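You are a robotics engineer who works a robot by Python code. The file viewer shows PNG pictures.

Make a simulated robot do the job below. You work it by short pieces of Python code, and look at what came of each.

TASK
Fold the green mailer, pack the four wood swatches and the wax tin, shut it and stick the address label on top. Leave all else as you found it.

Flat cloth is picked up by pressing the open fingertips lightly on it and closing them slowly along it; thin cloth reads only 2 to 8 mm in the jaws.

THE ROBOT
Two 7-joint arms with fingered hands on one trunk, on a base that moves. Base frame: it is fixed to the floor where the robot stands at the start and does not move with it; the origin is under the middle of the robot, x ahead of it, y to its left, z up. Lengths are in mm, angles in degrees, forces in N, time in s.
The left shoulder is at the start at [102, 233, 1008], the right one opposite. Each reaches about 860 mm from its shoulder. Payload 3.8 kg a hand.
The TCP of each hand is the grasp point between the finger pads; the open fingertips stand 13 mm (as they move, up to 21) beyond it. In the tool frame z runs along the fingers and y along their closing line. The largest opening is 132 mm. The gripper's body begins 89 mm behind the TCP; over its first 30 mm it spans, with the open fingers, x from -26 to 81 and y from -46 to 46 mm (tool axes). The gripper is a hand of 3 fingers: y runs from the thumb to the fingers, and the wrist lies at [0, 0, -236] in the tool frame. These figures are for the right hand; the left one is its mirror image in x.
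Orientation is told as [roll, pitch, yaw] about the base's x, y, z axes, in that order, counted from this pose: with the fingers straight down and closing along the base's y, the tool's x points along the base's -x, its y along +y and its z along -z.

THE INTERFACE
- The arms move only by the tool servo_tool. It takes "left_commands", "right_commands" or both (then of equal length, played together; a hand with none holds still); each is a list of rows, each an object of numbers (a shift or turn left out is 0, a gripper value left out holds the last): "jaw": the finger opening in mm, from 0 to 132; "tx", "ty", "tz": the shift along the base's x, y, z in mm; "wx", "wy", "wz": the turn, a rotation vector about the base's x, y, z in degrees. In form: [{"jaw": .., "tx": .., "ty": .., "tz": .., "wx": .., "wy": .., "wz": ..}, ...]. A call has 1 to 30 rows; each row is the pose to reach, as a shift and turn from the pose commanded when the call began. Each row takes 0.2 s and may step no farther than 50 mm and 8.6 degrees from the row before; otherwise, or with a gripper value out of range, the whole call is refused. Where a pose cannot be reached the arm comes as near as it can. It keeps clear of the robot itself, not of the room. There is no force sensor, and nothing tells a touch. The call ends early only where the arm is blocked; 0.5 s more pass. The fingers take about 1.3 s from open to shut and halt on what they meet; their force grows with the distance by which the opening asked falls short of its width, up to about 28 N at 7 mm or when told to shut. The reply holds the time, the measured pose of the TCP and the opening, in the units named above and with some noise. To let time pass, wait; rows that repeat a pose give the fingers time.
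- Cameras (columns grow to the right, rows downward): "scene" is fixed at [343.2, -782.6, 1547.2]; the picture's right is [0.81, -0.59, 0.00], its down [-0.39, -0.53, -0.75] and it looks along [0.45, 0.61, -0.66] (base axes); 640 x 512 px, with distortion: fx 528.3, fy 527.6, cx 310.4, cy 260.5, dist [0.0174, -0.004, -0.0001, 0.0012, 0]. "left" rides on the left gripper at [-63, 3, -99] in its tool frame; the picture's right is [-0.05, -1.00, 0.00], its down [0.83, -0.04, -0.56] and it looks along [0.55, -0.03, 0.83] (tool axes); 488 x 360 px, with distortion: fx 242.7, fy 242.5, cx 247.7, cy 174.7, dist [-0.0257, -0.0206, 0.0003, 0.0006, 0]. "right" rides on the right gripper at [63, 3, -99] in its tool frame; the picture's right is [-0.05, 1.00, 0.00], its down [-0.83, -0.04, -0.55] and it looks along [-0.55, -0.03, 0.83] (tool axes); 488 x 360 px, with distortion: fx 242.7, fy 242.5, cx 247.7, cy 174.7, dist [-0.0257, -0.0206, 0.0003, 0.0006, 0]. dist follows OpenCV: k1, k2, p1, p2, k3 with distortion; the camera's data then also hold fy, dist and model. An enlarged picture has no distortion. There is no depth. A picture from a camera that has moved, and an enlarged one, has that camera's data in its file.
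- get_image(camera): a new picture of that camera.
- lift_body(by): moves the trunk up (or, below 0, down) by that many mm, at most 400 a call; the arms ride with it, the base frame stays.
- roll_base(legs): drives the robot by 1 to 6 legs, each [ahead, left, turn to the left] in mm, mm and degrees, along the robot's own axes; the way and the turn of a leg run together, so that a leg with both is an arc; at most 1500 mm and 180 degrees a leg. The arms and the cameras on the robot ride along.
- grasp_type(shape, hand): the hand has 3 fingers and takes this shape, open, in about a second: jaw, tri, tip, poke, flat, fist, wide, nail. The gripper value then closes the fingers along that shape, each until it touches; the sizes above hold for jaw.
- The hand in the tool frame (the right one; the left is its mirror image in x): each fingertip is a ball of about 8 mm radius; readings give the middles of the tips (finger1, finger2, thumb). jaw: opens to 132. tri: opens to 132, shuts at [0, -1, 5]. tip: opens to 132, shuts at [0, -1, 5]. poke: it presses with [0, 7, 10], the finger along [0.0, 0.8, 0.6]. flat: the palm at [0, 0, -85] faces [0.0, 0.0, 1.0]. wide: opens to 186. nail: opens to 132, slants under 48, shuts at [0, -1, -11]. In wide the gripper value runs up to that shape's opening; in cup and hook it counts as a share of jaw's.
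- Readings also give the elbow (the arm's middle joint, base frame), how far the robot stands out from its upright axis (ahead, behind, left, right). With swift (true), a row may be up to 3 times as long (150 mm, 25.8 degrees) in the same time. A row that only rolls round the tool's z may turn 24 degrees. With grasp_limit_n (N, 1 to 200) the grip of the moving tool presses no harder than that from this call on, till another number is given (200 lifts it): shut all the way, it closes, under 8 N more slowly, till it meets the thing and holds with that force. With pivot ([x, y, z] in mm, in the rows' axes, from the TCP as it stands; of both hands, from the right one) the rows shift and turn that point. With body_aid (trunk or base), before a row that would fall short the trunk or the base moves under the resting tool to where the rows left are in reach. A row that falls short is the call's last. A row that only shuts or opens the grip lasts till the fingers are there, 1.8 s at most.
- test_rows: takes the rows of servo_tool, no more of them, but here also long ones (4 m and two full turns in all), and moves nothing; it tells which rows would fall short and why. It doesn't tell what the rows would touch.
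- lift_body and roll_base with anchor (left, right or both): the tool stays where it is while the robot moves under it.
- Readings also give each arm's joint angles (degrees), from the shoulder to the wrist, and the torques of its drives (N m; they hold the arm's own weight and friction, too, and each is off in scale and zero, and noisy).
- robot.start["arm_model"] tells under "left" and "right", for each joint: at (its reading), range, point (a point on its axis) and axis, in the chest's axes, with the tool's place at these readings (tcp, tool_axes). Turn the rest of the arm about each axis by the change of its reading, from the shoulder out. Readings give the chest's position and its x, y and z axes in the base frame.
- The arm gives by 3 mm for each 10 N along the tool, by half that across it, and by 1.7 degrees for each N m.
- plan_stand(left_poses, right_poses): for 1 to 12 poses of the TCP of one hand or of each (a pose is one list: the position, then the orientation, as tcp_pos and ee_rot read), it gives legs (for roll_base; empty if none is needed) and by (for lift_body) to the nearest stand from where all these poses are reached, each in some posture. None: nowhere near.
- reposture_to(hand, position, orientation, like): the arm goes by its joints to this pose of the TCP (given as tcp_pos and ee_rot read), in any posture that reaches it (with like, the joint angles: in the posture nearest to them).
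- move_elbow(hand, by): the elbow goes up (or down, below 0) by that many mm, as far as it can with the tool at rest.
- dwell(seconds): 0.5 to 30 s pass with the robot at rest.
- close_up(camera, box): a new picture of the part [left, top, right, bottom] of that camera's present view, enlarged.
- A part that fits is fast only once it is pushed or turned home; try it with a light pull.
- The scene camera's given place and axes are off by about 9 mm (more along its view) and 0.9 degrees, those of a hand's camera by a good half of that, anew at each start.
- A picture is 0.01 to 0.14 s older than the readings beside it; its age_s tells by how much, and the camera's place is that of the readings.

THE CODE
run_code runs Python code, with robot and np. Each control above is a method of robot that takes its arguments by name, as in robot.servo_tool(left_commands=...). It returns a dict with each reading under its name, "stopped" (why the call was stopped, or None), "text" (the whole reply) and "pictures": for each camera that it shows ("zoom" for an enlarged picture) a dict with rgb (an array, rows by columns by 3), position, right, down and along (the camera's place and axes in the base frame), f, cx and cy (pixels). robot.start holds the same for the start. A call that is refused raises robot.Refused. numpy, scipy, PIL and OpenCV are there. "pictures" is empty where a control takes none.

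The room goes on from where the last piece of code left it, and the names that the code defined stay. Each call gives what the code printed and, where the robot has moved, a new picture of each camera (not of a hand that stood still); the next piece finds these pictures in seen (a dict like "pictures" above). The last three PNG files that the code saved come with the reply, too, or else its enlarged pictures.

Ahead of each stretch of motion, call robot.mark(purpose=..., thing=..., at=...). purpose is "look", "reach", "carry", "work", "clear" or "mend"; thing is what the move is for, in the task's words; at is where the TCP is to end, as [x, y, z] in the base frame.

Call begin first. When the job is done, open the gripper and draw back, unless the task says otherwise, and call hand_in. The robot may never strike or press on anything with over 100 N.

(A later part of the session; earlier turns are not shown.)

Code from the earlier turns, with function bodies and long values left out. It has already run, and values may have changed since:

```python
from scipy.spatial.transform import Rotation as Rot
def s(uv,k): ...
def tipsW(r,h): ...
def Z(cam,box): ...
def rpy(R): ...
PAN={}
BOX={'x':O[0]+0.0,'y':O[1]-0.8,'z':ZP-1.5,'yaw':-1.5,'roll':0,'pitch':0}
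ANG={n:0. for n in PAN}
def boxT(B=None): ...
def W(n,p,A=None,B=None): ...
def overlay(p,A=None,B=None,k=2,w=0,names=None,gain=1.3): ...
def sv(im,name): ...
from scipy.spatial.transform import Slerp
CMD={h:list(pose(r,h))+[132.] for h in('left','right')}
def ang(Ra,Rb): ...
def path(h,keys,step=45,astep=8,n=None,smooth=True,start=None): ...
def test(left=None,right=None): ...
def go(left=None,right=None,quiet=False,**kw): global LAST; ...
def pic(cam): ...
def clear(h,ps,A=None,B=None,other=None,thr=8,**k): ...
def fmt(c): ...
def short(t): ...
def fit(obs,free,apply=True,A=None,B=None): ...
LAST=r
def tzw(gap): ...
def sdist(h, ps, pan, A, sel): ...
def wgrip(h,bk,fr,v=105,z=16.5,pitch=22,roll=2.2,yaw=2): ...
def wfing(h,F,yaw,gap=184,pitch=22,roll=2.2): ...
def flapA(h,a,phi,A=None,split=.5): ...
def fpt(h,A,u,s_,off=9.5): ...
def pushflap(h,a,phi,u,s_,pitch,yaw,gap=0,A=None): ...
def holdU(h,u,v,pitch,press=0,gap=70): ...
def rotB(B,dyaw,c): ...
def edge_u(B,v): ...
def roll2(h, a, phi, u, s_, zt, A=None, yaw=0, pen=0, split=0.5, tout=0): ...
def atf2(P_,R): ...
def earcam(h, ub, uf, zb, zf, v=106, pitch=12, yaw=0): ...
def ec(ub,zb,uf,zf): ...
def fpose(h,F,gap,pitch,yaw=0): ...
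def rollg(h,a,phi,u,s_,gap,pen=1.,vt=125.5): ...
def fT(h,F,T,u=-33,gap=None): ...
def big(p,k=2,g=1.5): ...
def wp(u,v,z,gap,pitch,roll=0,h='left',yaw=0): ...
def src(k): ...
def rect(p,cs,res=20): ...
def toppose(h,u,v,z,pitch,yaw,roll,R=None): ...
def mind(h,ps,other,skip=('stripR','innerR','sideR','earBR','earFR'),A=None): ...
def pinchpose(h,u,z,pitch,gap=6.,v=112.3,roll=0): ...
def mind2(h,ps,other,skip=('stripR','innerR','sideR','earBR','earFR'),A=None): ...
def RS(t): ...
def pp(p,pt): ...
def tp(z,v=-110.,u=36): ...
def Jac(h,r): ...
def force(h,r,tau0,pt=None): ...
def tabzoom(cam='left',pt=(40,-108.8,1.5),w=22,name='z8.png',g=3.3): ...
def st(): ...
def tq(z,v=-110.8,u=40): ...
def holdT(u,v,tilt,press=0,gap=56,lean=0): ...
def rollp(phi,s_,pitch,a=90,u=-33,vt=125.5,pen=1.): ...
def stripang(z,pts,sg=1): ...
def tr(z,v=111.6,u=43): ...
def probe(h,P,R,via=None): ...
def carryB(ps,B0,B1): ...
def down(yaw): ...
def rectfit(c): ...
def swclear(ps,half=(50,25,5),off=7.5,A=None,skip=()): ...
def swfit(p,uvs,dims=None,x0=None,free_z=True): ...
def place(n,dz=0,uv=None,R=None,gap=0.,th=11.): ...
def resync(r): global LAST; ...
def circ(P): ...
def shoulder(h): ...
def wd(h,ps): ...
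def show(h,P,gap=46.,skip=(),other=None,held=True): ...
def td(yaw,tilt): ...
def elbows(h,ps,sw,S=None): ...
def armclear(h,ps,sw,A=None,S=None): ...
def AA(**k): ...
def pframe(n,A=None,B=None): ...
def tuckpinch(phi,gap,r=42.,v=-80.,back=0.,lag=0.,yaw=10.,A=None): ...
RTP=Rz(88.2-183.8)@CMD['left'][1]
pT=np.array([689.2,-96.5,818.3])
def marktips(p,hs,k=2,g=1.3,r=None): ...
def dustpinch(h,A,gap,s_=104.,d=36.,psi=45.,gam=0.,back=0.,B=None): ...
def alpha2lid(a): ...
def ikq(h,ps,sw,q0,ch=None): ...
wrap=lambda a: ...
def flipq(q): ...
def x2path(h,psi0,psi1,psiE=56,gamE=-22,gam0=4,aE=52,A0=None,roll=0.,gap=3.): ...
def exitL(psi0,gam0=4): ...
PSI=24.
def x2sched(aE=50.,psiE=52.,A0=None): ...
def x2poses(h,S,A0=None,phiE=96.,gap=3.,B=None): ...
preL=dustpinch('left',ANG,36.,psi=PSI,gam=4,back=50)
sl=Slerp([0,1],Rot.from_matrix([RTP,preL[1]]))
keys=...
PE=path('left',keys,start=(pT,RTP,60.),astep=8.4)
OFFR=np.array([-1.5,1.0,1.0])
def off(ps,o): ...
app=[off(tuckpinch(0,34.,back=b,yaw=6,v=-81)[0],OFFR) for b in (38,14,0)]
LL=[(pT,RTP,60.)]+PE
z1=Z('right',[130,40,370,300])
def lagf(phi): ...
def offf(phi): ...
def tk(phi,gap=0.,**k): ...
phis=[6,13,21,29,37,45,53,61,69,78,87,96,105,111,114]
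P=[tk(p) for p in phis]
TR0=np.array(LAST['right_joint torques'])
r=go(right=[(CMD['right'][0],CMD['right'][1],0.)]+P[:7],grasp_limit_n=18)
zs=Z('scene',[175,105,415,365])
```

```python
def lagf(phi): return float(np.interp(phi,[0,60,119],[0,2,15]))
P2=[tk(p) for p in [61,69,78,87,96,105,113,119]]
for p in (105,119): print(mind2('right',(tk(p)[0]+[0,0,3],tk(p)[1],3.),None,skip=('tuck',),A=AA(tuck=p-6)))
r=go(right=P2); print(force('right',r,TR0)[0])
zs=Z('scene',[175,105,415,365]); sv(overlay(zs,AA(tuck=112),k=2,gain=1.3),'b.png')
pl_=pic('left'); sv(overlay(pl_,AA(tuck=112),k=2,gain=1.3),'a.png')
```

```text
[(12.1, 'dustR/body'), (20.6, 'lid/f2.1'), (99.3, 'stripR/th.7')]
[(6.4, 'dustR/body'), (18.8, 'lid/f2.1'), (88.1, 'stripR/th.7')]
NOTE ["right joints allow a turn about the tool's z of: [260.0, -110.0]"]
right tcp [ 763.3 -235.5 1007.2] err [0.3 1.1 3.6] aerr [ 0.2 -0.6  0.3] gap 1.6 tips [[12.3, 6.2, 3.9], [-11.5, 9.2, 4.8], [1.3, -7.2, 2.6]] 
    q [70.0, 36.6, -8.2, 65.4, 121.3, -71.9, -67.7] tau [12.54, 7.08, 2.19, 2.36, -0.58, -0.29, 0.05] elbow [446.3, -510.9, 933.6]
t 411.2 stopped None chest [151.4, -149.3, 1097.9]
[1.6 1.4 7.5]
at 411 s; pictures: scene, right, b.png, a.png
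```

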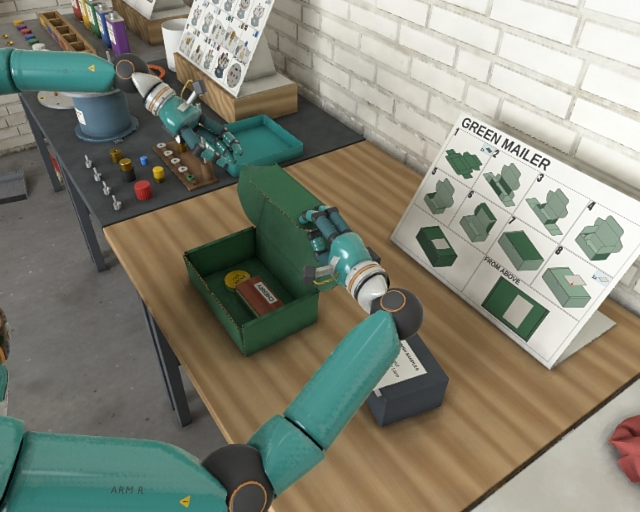

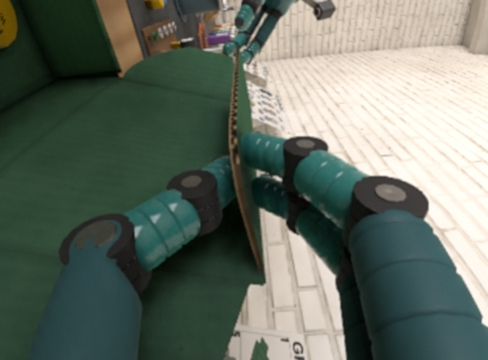

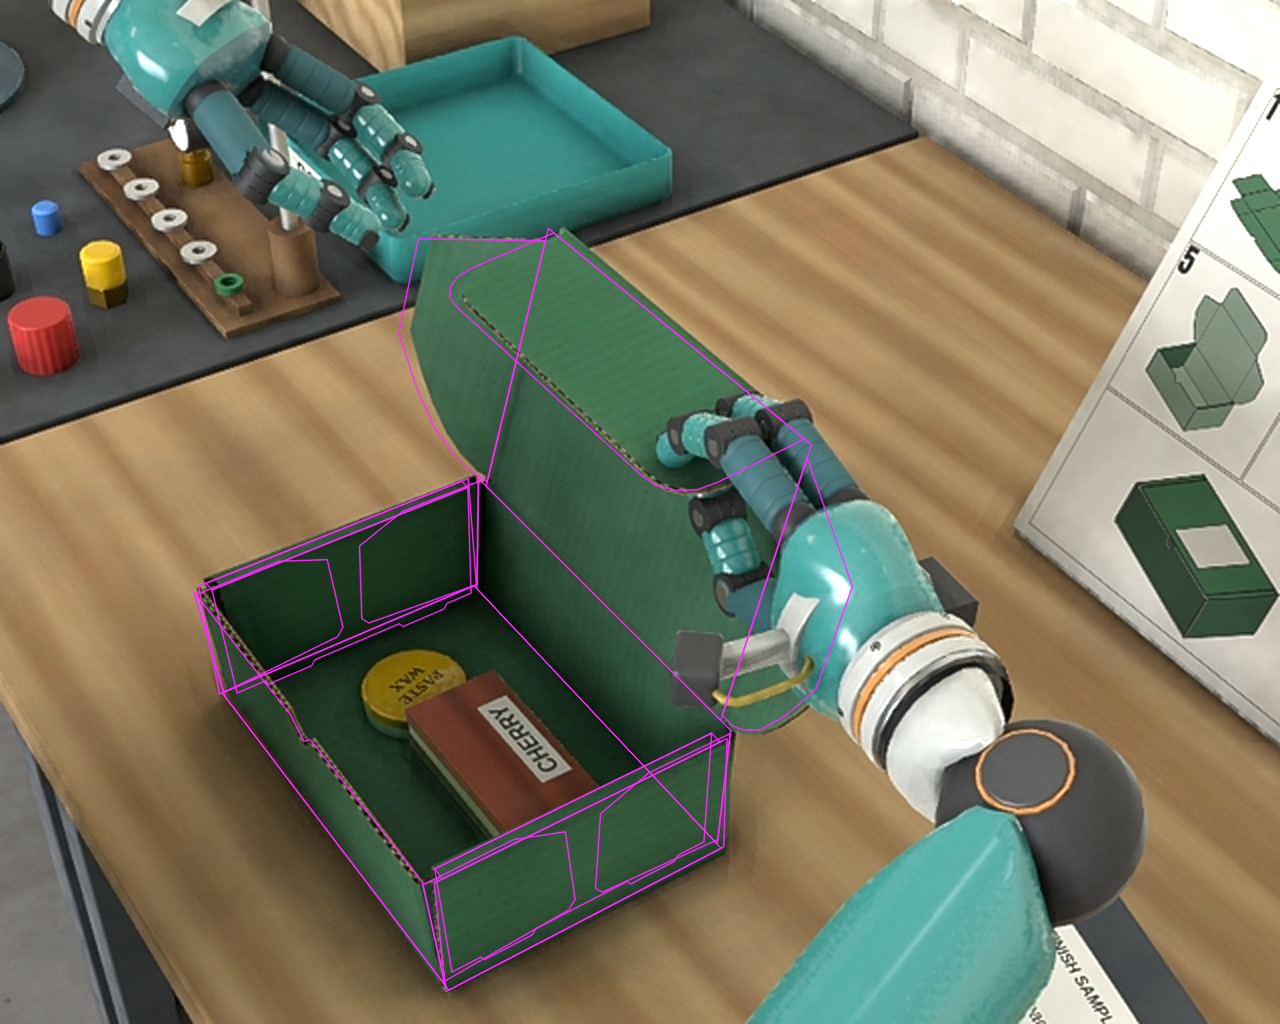

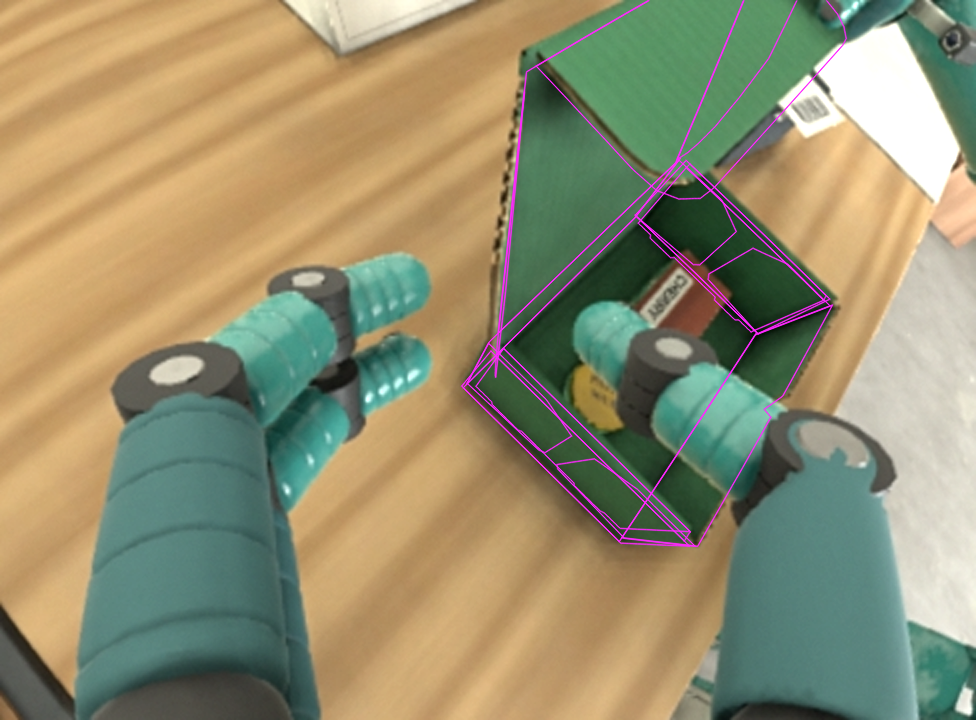

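```python
P3=[tk(p) for p in [110,101,92,83,75,68]]+[tk(62,20.),tk(60,36.)]
robot.mark(purpose='clear',thing='tuck flap of the mailer lid',at=[float(x) for x in P3[-1][0]])
r=go(right=P3); print(force('right',r,TR0)[0])
zs=Z('scene',[175,105,415,365]); sv(overlay(zs,AA(tuck=60),k=2,gain=1.3),'b.png')
pl_=pic('left'); sv(overlay(pl_,AA(tuck=60),k=2,gain=1.3),'a.png')
pr_=pic('right'); sv(overlay(pr_,AA(tuck=60),k=2,gain=1.3),'c.png')
```

```text
NOTE ["right joints allow a turn about the tool's z of: [210.0, -150.0]"]
right tcp [ 775.6 -236.6 1043.5] err [ 0.1  0.4 -0.5] aerr [0.  0.2 0.3] gap 19.5 tips [[12.5, 16.3, 5.5], [-11.7, 17.5, 5.6], [-0.4, -18.1, 3.7]] 
    q [75.6, 41.2, -14.6, 63.0, 127.6, -69.8, -20.2] tau [16.8, 7.87, 4.4, 4.09, 0.77, 0.4, -0.04] elbow [462.2, -521.4, 966.6]
t 413.2 stopped None chest [151.2, -149.1, 1098.8]
[1.1 1.5 0.5]
at 413 s; pictures: scene, right, b.png, a.png, c.png
```

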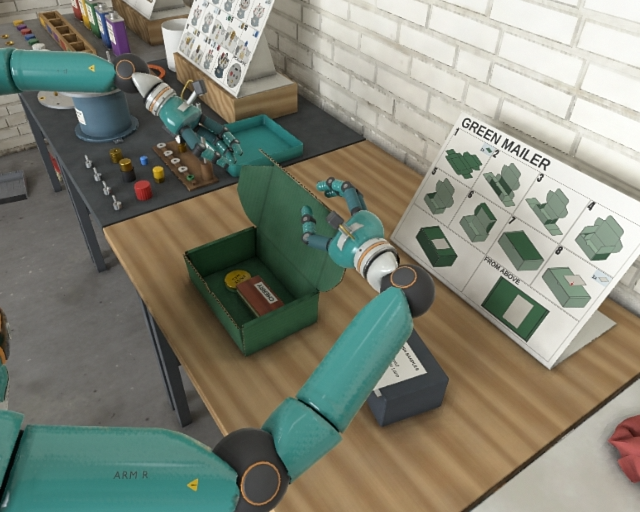

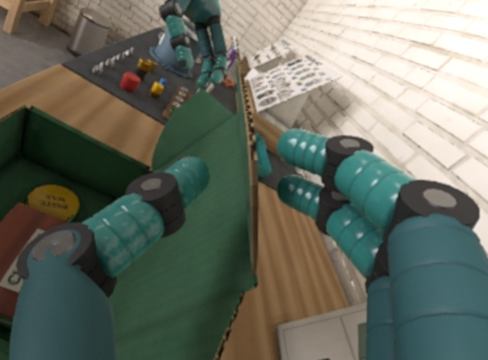

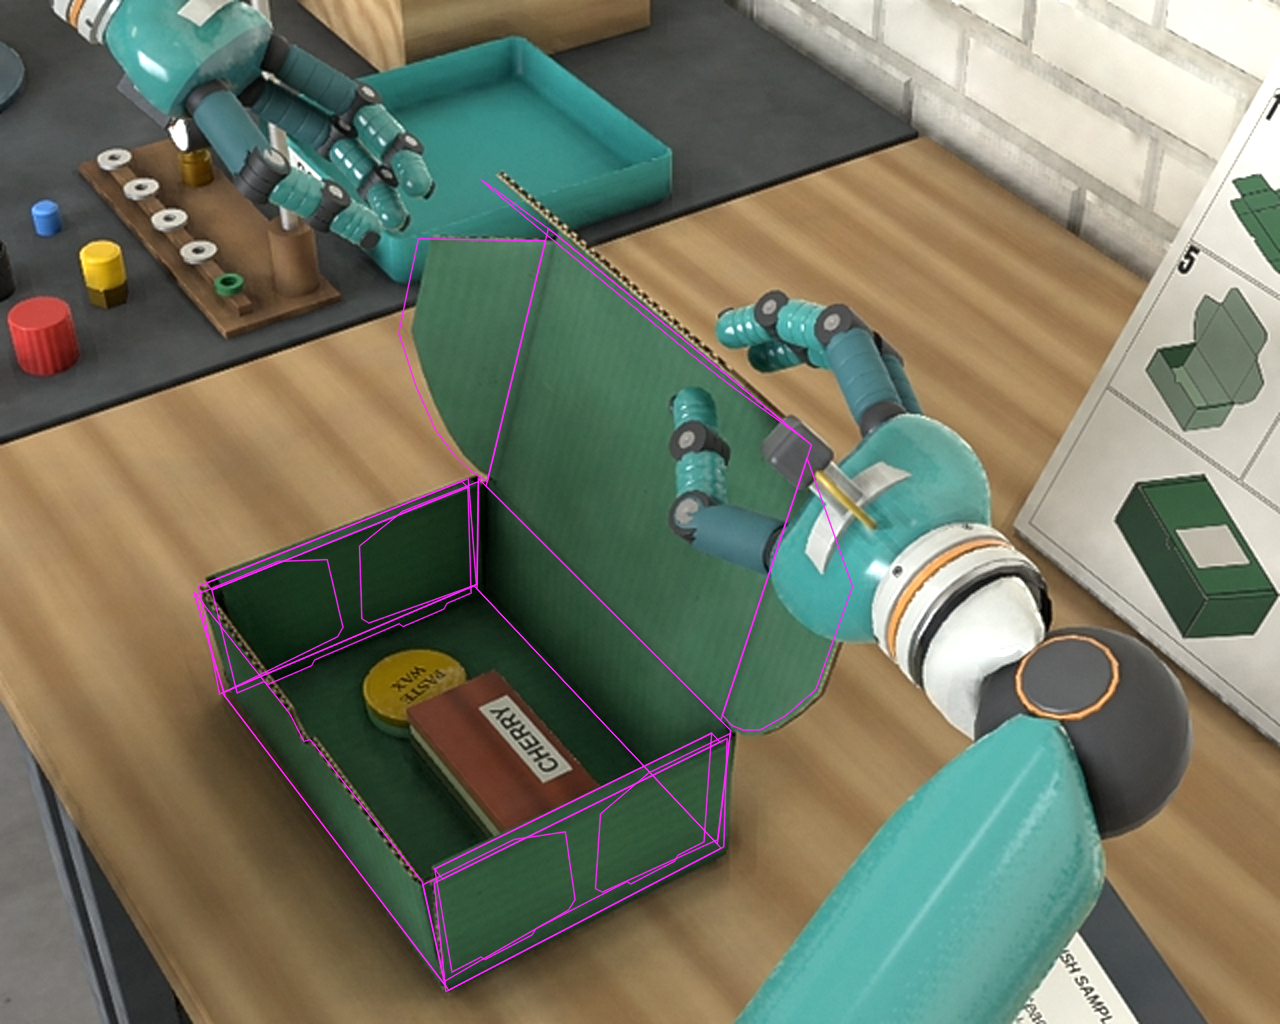

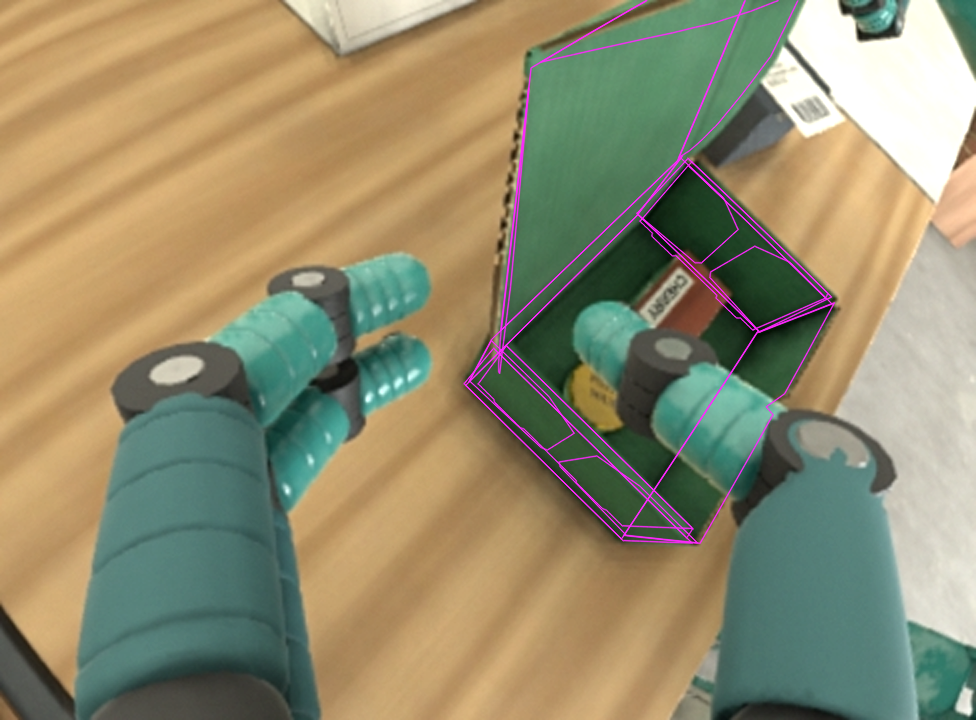

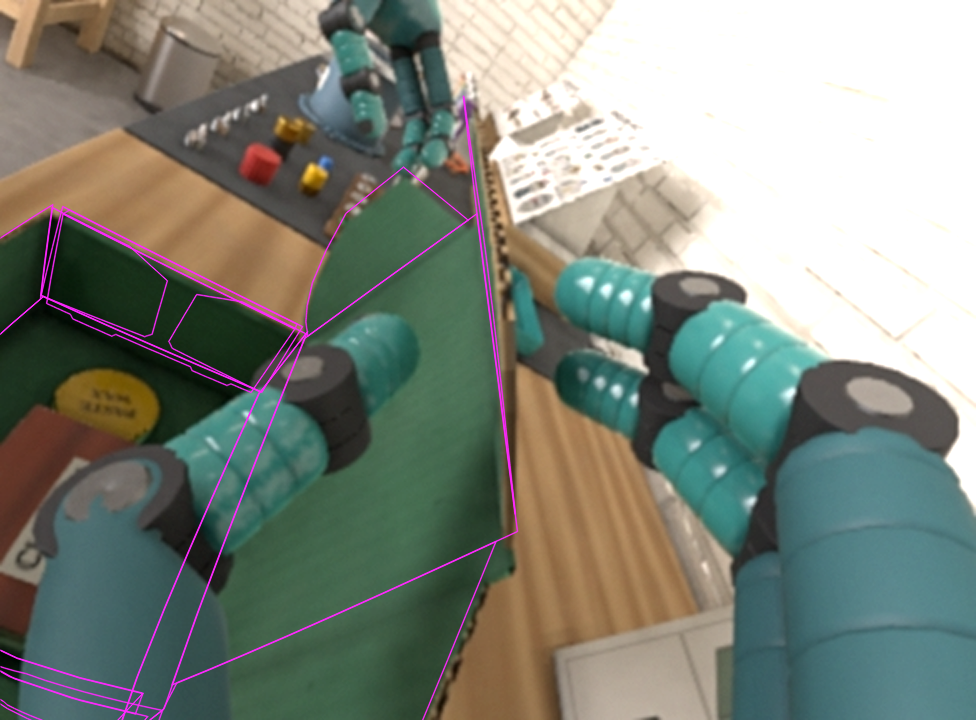

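```python
zA=Z('scene',[178,225,268,297]); sv(overlay(zA,AA(tuck=56),k=2,gain=1.4),'a.png')
zB=Z('scene',[225,280,335,368]); sv(overlay(zB,AA(tuck=56),k=2,gain=1.4),'b.png')
zC=Z('scene',[228,140,328,240]); sv(overlay(zC,AA(tuck=56),k=2,gain=1.4),'c.png')
```

```text
at 413 s; pictures: a.png, b.png, c.png
```

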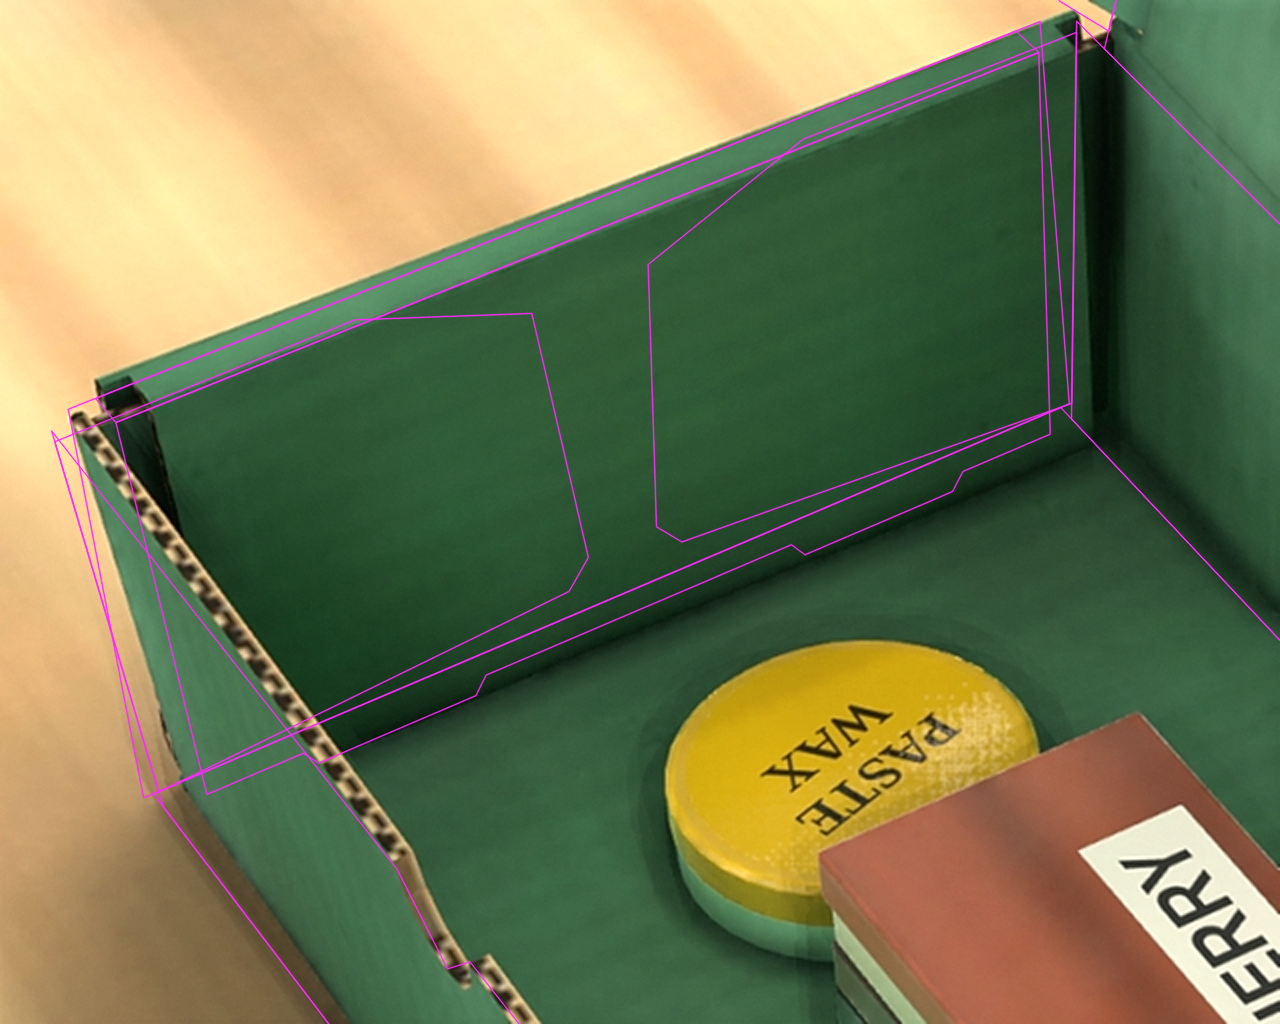

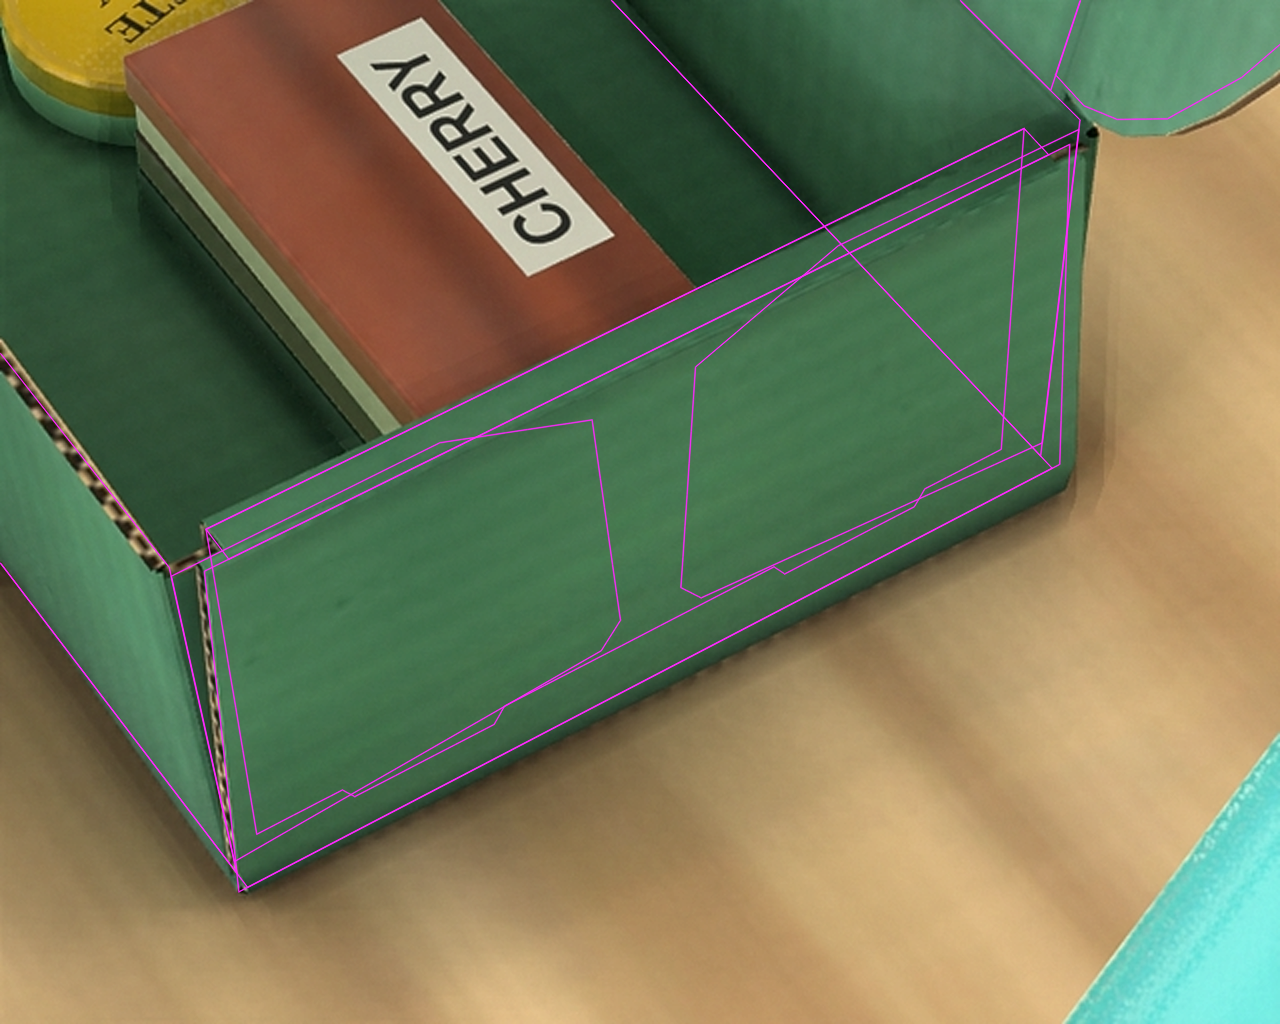

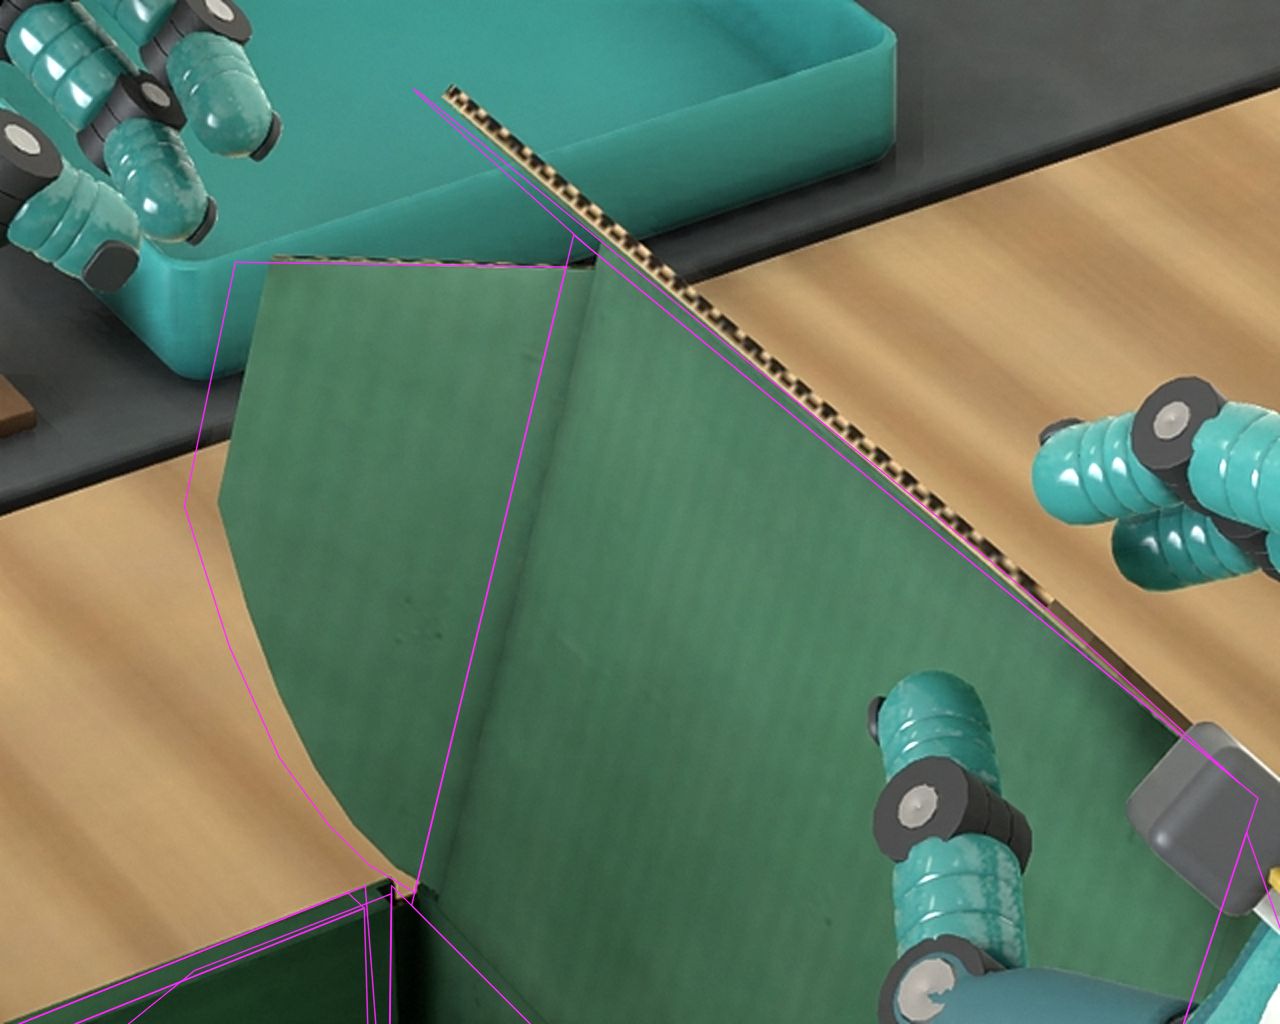

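```python
ANG['tuck']=56.
obs=[('front',(-148,112.3,0),zA,s((77,417),2)),('front',(-148,10,0),zA,s((398,855),2)),('front',(-148,-10,0),zA,s((488,962),2)),('stripL',(-72,188.5,-1.5),zA,s((97,383),2)),('stripL',(72,188.5,-1.5),zA,s((1075,14),2)),
('front',(-148,-112.3,0),zB,s((165,567),2)),('back',(148,-112.3,0),zB,s((1093,131),2)),('base',(-74.5,-115.5,0),zB,s((243,888),2)),
('dustL',(264,168,0),zC,s((271,261),2)),('dustL',(212,168,0),zC,s((219,503),2)),('dustL',(287,104.5,0),zC,s((596,267),2)),('tuck',[(361,76,0),(361,-76,0)],zC,s((700,305),2)),
('lid',(293.5,104.5,0),pl_,s((528,52),2)),('dustL',(264,168,0),pl_,s((499,243),2))]
fit(obs,['x','y','yaw','lid','dustL','tuck','front','back']); RB=boxT()[0]; UB,VB,WB=RB.T
print(BOX,ANG)
CMD['right'][2]=36.
preR=dustpinch('right',ANG,36.,psi=PSI,gam=4,back=50); c0=CMD['right']
sl=Slerp([0,1],Rot.from_matrix([c0[1],preR[1]])); print(preR[0],ang(c0[1],preR[1]))
PRR=path('right',[(c0[0]+[-2,-38,3],sl(0.06).as_matrix(),36),(np.array([772,-320,1035.]),sl(0.55).as_matrix(),36),preR],astep=8.4); show('right',PRR,held=False)
print(short(test(right=PRR+[p for p,A in x2poses('right',x2sched())])))
```

```text
{'x': 686.3, 'y': -151.0, 'yaw': -3.1, 'lid': -12.2, 'dustL': 34.7, 'tuck': 55.7, 'front': 85.7, 'back': 84.8} res mm [0.3 1.7 1.4 3.5 3.6 0.2 0.1 0.  0.4 0.3 0.6 0.  0.3 6.5]
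{'x': np.float64(686.2675409298814), 'y': np.float64(-150.95685709662402), 'z': 800.9, 'yaw': np.float64(-3.0616178878797), 'roll': 0, 'pitch': 0} {'base': 0.0, 'front': np.float64(85.68984221562027), 'back': np.float64(84.81170504888595), 'lid': np.float64(-12.186701738233305), 'tuck': np.float64(55.695674948883045), 'earFL': 90, 'earBL': 90, 'sideL': 90, 'stripL': 87, 'innerL': 93, 'dustL': np.float64(34.745298766803415), 'earFR': 90, 'earBR': 90, 'sideR': 90, 'stripR': 87, 'innerR': 93, 'dustR': 15.0}
[ 773.5 -343.2 1001.2] 66.73607198737425
0 [ 773. -277. 1047.] [ 87.  54. -11.] wd 558  [(20.0, 'tuck/f2tip'), (33.2, 'lid/f2tip')] 
1 [ 773. -292. 1046.] [ 81.  60. -19.] wd 552  [(31.9, 'tuck/f1tip'), (37.9, 'lid/f2tip')] 
2 [ 772. -303. 1043.] [ 71.  66. -30.] wd 548  [(38.1, 'dustR/f2tip'), (40.5, 'tuck/f1tip')] 
3 [ 772. -312. 1040.] [ 55.  70. -47.] wd 544  [(34.8, 'dustR/f2tip'), (47.4, 'tuck/f1tip')] 
4 [ 772. -319. 1036.] [ 32.  73. -71.] wd 542  [(31.2, 'dustR/f2tip'), (53.9, 'tuck/f1tip')] 
5 [ 772. -326. 1030.] [  8.  72. -97.] wd 543  [(27.2, 'dustR/f2tip'), (60.2, 'lid/f1tip')] 
6 [ 772. -333. 1022.] [ -11.   68. -117.] wd 545  [(22.4, 'dustR/f2tip'), (63.6, 'lid/f1tip')] 
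7 [ 773. -339. 1012.] [ -23.   63. -130.] wd 549  [(21.4, 'dustR/f2tip'), (68.4, 'lid/f1tip')] 
8 [ 773. -343. 1001.] [ -31.   56. -139.] wd 554  [(21.7, 'dustR/thtip'), (73.9, 'lid/f1tip')] 
every row is in reach
at 413 s; pictures: scene
```

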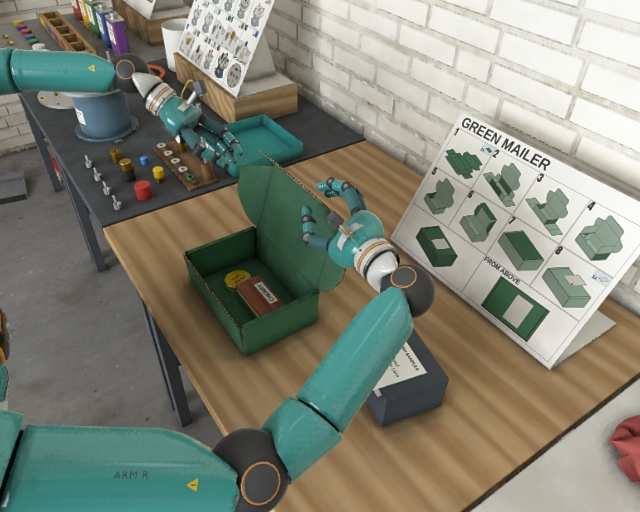

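```python
robot.mark(purpose='reach',thing='dust flaps of the mailer lid',at=[float(x) for x in dustpinch('right',ANG,36.,psi=PSI,gam=4)[0]])
r=go(right=PRR)
pr_=pic('right'); sv(overlay(pr_,k=2,gain=1.3),'a.png')
zs=Z('scene',[280,165,390,305]); sv(overlay(zs,k=2,gain=1.3),'b.png')
pl_=pic('left'); sv(overlay(pl_,k=2,gain=1.3),'c.png')
```

```text
NOTE ["right joints allow a turn about the tool's z of: [140.0, -220.0]"]
right tcp [ 774.3 -342.7  999.8] err [ 0.8  0.5 -1.4] aerr [-0.1  0.1 -0.1] gap 36.9 tips [[11.4, 26.4, 4.9], [-12.1, 26.5, 5.1], [0.3, -26.7, 4.4]] 
    q [81.9, 61.9, -33.6, 65.8, 124.2, -72.8, 46.8] tau [15.8, 8.38, 6.08, 2.23, 0.61, 0.48, -0.07] elbow [437.4, -596.8, 1047.1]
t 415.8 stopped None chest [151.1, -149.1, 1099.0]
at 416 s; pictures: scene, right, a.png, b.png, c.png
```

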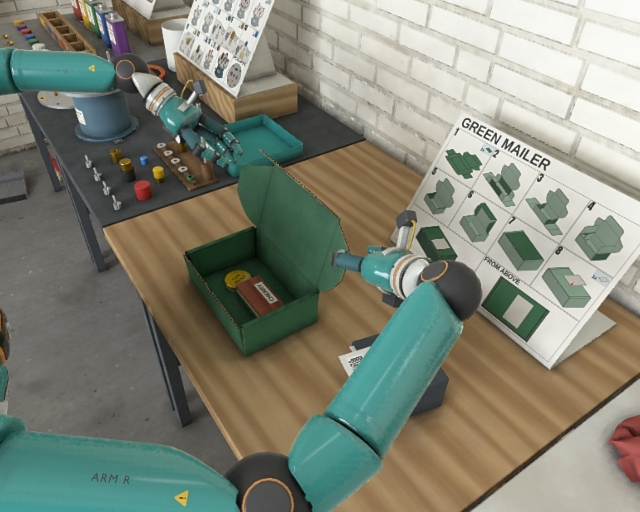

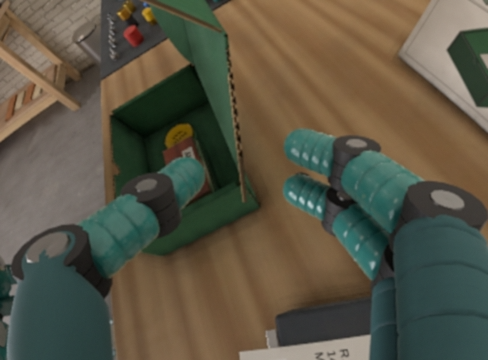

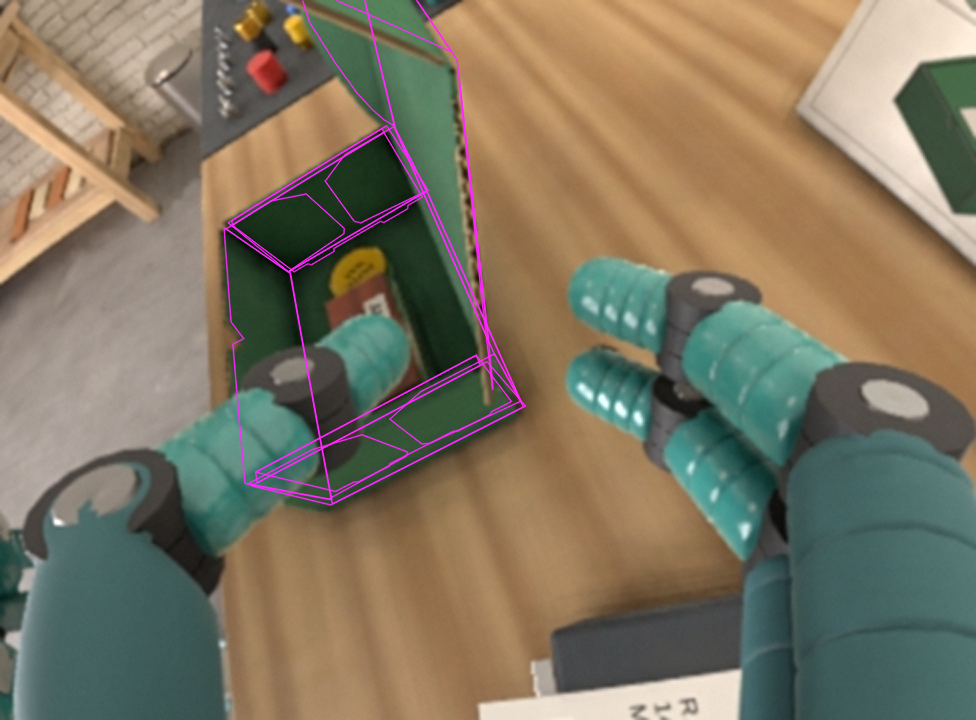

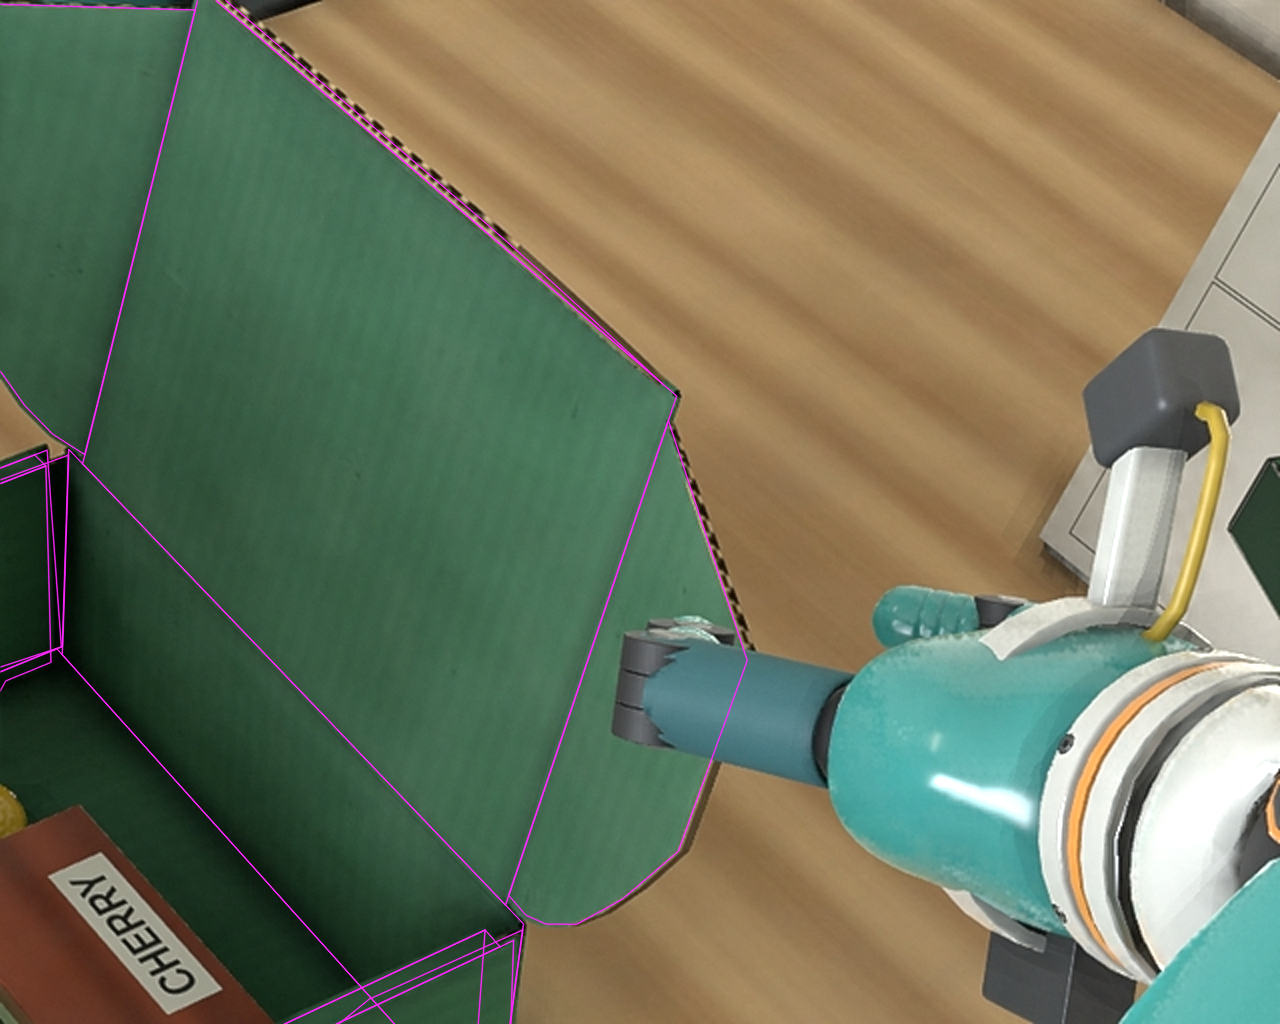

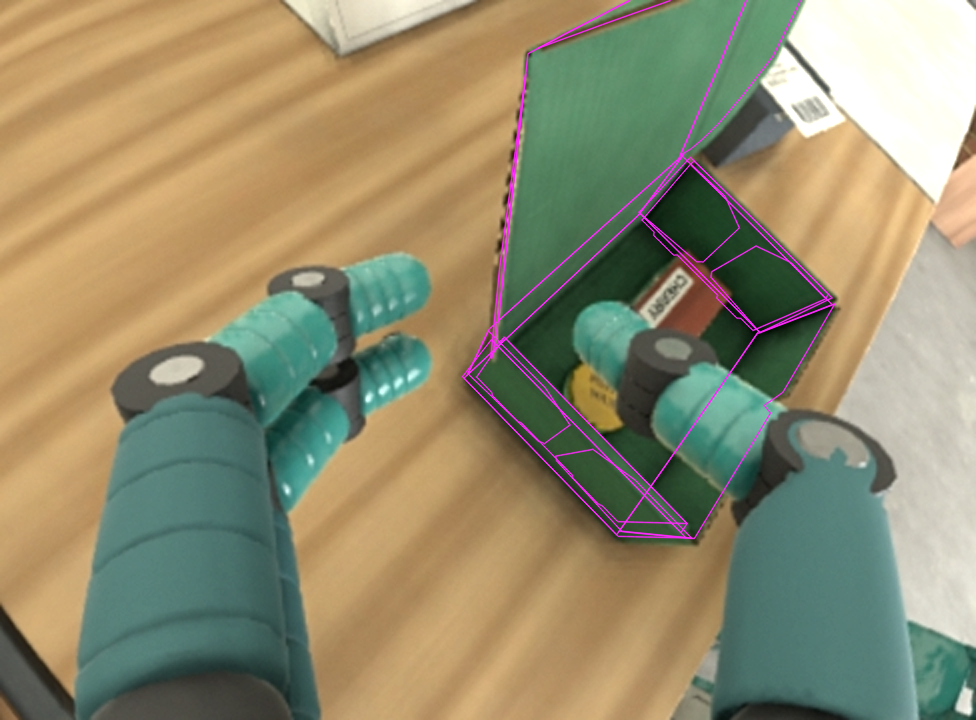

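```python
A0X=dict(ANG); SX=np.array(x2sched(A0=A0X),float)
def sched_at(t): return tuple(float(np.interp(t,np.arange(len(SX)),SX[:,j])) for j in range(4))
OZ=np.array([0,0,1.])
def x2(h,ts,phiE=98.,gap=0.): return [off(p,OZ) for p,A in x2poses(h,[sched_at(t) for t in ts],A0X,phiE=phiE,gap=gap)]
ts=[0.15,0.4,0.7,1.0,1.3,1.6,1.9,2.2,2.5,2.8,3.15,3.55,4.0]
PP={}
for h in('left','right'):
    app=[off(dustpinch(h,A0X,34.,psi=PSI,gam=4,back=b),OZ) for b in (22,4,0)]
    PP[h]=app+[(app[-1][0],app[-1][1],0.)]+x2(h,ts)
    print(h,[round(ang(a[1],b[1]),1) for a,b in zip([CMD[h]]+PP[h],PP[h])],[round(np.linalg.norm(a[0]-b[0])) for a,b in zip([CMD[h]]+PP[h],PP[h])])
rest=[4.4,4.8,5.2,5.6,6.0,6.5,7.0]
print(short(test(left=PP['left']+x2('left',rest),right=PP['right']+x2('right',rest))))
```

```text
left [np.float64(2.0), np.float64(0.0), np.float64(0.0), np.float64(0.0), np.float64(2.3), np.float64(3.8), np.float64(4.5), np.float64(4.5), np.float64(3.5), np.float64(3.5), np.float64(3.5), np.float64(3.7), np.float64(3.8), np.float64(3.8), np.float64(4.1), np.float64(4.9), np.float64(5.5)] [33, 18, 4, 0, 2, 4, 5, 5, 6, 6, 6, 6, 6, 6, 7, 10, 11]
right [np.float64(0.0), np.float64(0.0), np.float64(0.0), np.float64(0.0), np.float64(3.1), np.float64(5.2), np.float64(6.3), np.float64(6.3), np.float64(5.2), np.float64(5.2), np.float64(5.2), np.float64(5.2), np.float64(5.2), np.float64(5.2), np.float64(5.0), np.float64(5.1), np.float64(5.7)] [28, 18, 4, 0, 3, 5, 6, 6, 8, 8, 7, 8, 7, 7, 8, 10, 11]
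every row is in reach
at 416 s; pictures: scene
```

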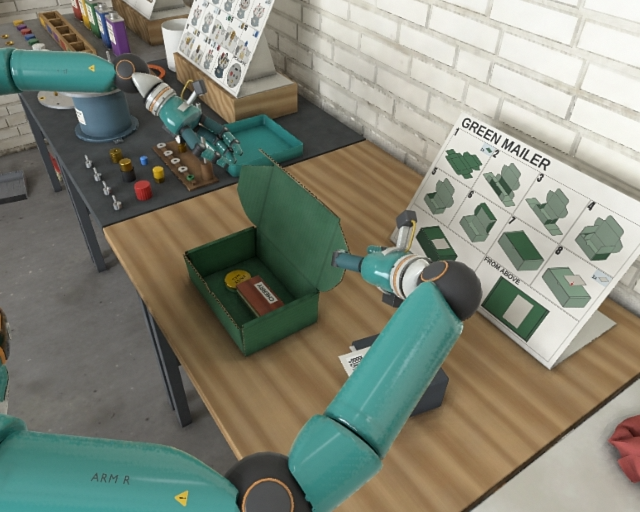

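```python
TL0=np.array(LAST['left_joint torques']); TR0=np.array(LAST['right_joint torques'])
r=go(left=PP['left'][:4],right=PP['right'][:4],grasp_limit_n=15)
print(force('left',r,TL0)[0],force('right',r,TR0)[0])
def inpanel(n,X,A=None,B=None):
    F=pframe(n,A,B); o=W(n,np.zeros(3),A,B).reshape(3); return (np.atleast_2d(X)-o)@F
for h,n in(('left','dustL'),('right','dustR')): print(h,np.round(inpanel(n,tipsW(r,h))-[148,104.5*(1 if h=='left' else -1),0],1).tolist())
```

```text
NOTE ["left joints allow a turn about the tool's z of: [60.0, -350.0]", "right joints allow a turn about the tool's z of: [140.0, -220.0]"]
left tcp [783.5 -18.9 979.5] err [-0.7 -0.2 -3.5] aerr [ 0.  -0.1  0.1] gap 0.0 tips [[-12.1, 6.2, 5.0], [12.9, 5.5, 4.8], [-0.1, -8.7, 4.5]] 
    q [100.9, 71.5, -73.2, 84.4, -49.7, 39.3, -117.9] tau [15.67, 5.38, 8.02, -1.52, 0.26, -0.69, 0.05] elbow [434.8, 306.0, 1129.6]
right tcp [ 781.5 -299.3  978.3] err [ 0.4  0.1 -1. ] aerr [0.  0.1 0.2] gap 0.6 tips [[11.6, 7.2, 4.7], [-12.3, 7.2, 5.3], [-0.2, -8.7, 4.0]] 
    q [81.9, 57.5, -35.2, 67.4, 120.9, -68.1, 48.7] tau [15.92, 8.63, 5.84, 2.05, 0.47, 0.54, 0.01] elbow [448.0, -579.9, 1032.3]
t 418.8 stopped None chest [151.2, -149.1, 1098.9]
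[-0.3 -1.1 -2.4] [-0.5  0.2  0.1]
left [[112.3, 30.8, -6.5], [89.5, 41.1, -5.1], [101.5, 35.1, 8.7]]
right [[114.6, -31.4, -7.9], [92.6, -40.5, -7.2], [104.2, -35.7, 8.4]]
at 419 s; pictures: scene, right, left
```

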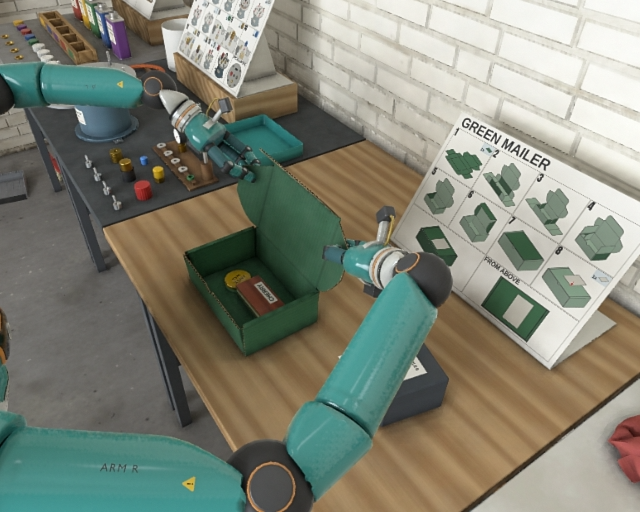

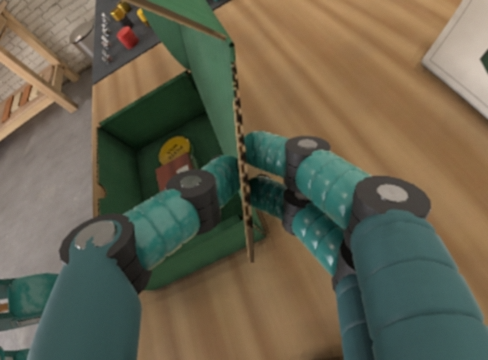

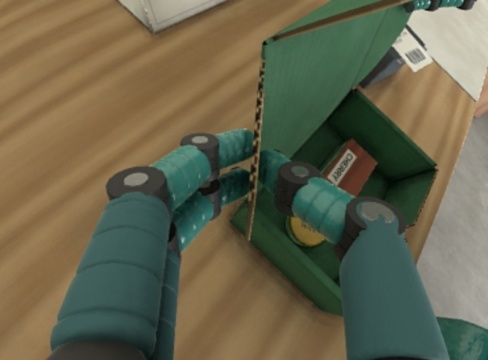

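```python
SP={'left':(101.5,35.3,np.array([0.4,0.2,3.2])),'right':(104.,35.8,np.array([0,0,0.8]))}
def x2(h,ts,phiE=98.,gap=0.,B=None,dA=None):
    out=[]
    for t in ts:
        a,f,psi,gam=sched_at(t); A=dict(A0X); A.update(dA or {}); A['lid']=a+90-A['back']
        for n in('dustL','dustR'): A[n]=A0X[n]+(phiE-A0X[n])*f
        out.append(off(dustpinch(h,A,gap,s_=SP[h][0],d=SP[h][1],psi=psi,gam=gam,B=B),SP[h][2]))
    return out
print(x2('left',[0])[0][0]-CMD['left'][0],x2('right',[0])[0][0]-CMD['right'][0])
robot.mark(purpose='work',thing='dust flaps of the mailer lid',at=[float(x) for x in x2('right',[4])[0][0]])
r=go(left=x2('left',ts[:9]),right=x2('right',ts[:9]))
print(force('left',r,TL0)[0],force('right',r,TR0)[0])
def A_at(t,phiE=98.):
    a,f,psi,gam=sched_at(t); A=dict(A0X); A['lid']=a+90-A['back']
    for n in('dustL','dustR'): A[n]=A0X[n]+(phiE-A0X[n])*f
    return A
print(short(test(left=x2('left',ts[9:]+rest),right=x2('right',ts[9:]+rest))))
zs=Z('scene',[165,105,385,365]); sv(overlay(zs,A_at(ts[8]),k=2,gain=1.3),'b.png')
```

```text
[ 0.  -0.4 -0.3] [ 0.1  0.2 -0.2]
NOTE ["left joints allow a turn about the tool's z of: [200.0, -260.0]", "right joints allow a turn about the tool's z of: [120.0, -360.0]"]
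left tcp [746.5 -41.2 981.9] err [ 0.7  2.2 -2.2] aerr [ 0.1 -0.   0.4] gap 0.0 tips [[-11.1, 7.7, 4.9], [12.9, 5.5, 4.8], [-0.1, -8.7, 4.5]] 
    q [115.5, 74.4, -92.4, 119.7, -146.6, 42.3, -6.8] tau [13.36, -0.02, 8.18, -0.13, -0.69, -1.04, 0.01] elbow [427.7, 302.3, 1175.0]
right tcp [ 733.4 -268.8  984.6] err [-0.4 -1.4  0.4] aerr [ 0.1 -0.6  0. ] gap 1.4 tips [[12.3, 8.5, 4.8], [-12.0, 6.6, 4.4], [-0.2, -8.1, 3.5]] 
    q [80.3, 68.6, -47.6, 122.3, 38.5, -57.8, 149.7] tau [12.16, 3.32, 5.13, 2.04, 0.1, 1.34, -0.07] elbow [418.5, -621.8, 1058.2]
t 421.1 stopped None chest [151.1, -149.2, 1098.8]
[-8.   8.8  4.1] [ -8.9 -10.4   7.7]
left hand would fall short: row 3, 4, 5, 6, 7, 8, 9, 10, 11 (row 3: joint 5 at its end (1 is at the shoulder); short by 3.0 mm and 2.0 degrees; another posture of the arm reaches the last pose; with body_aid the robot looks for a place from which the rows are
at 421 s; pictures: scene, right, left, b.png
```

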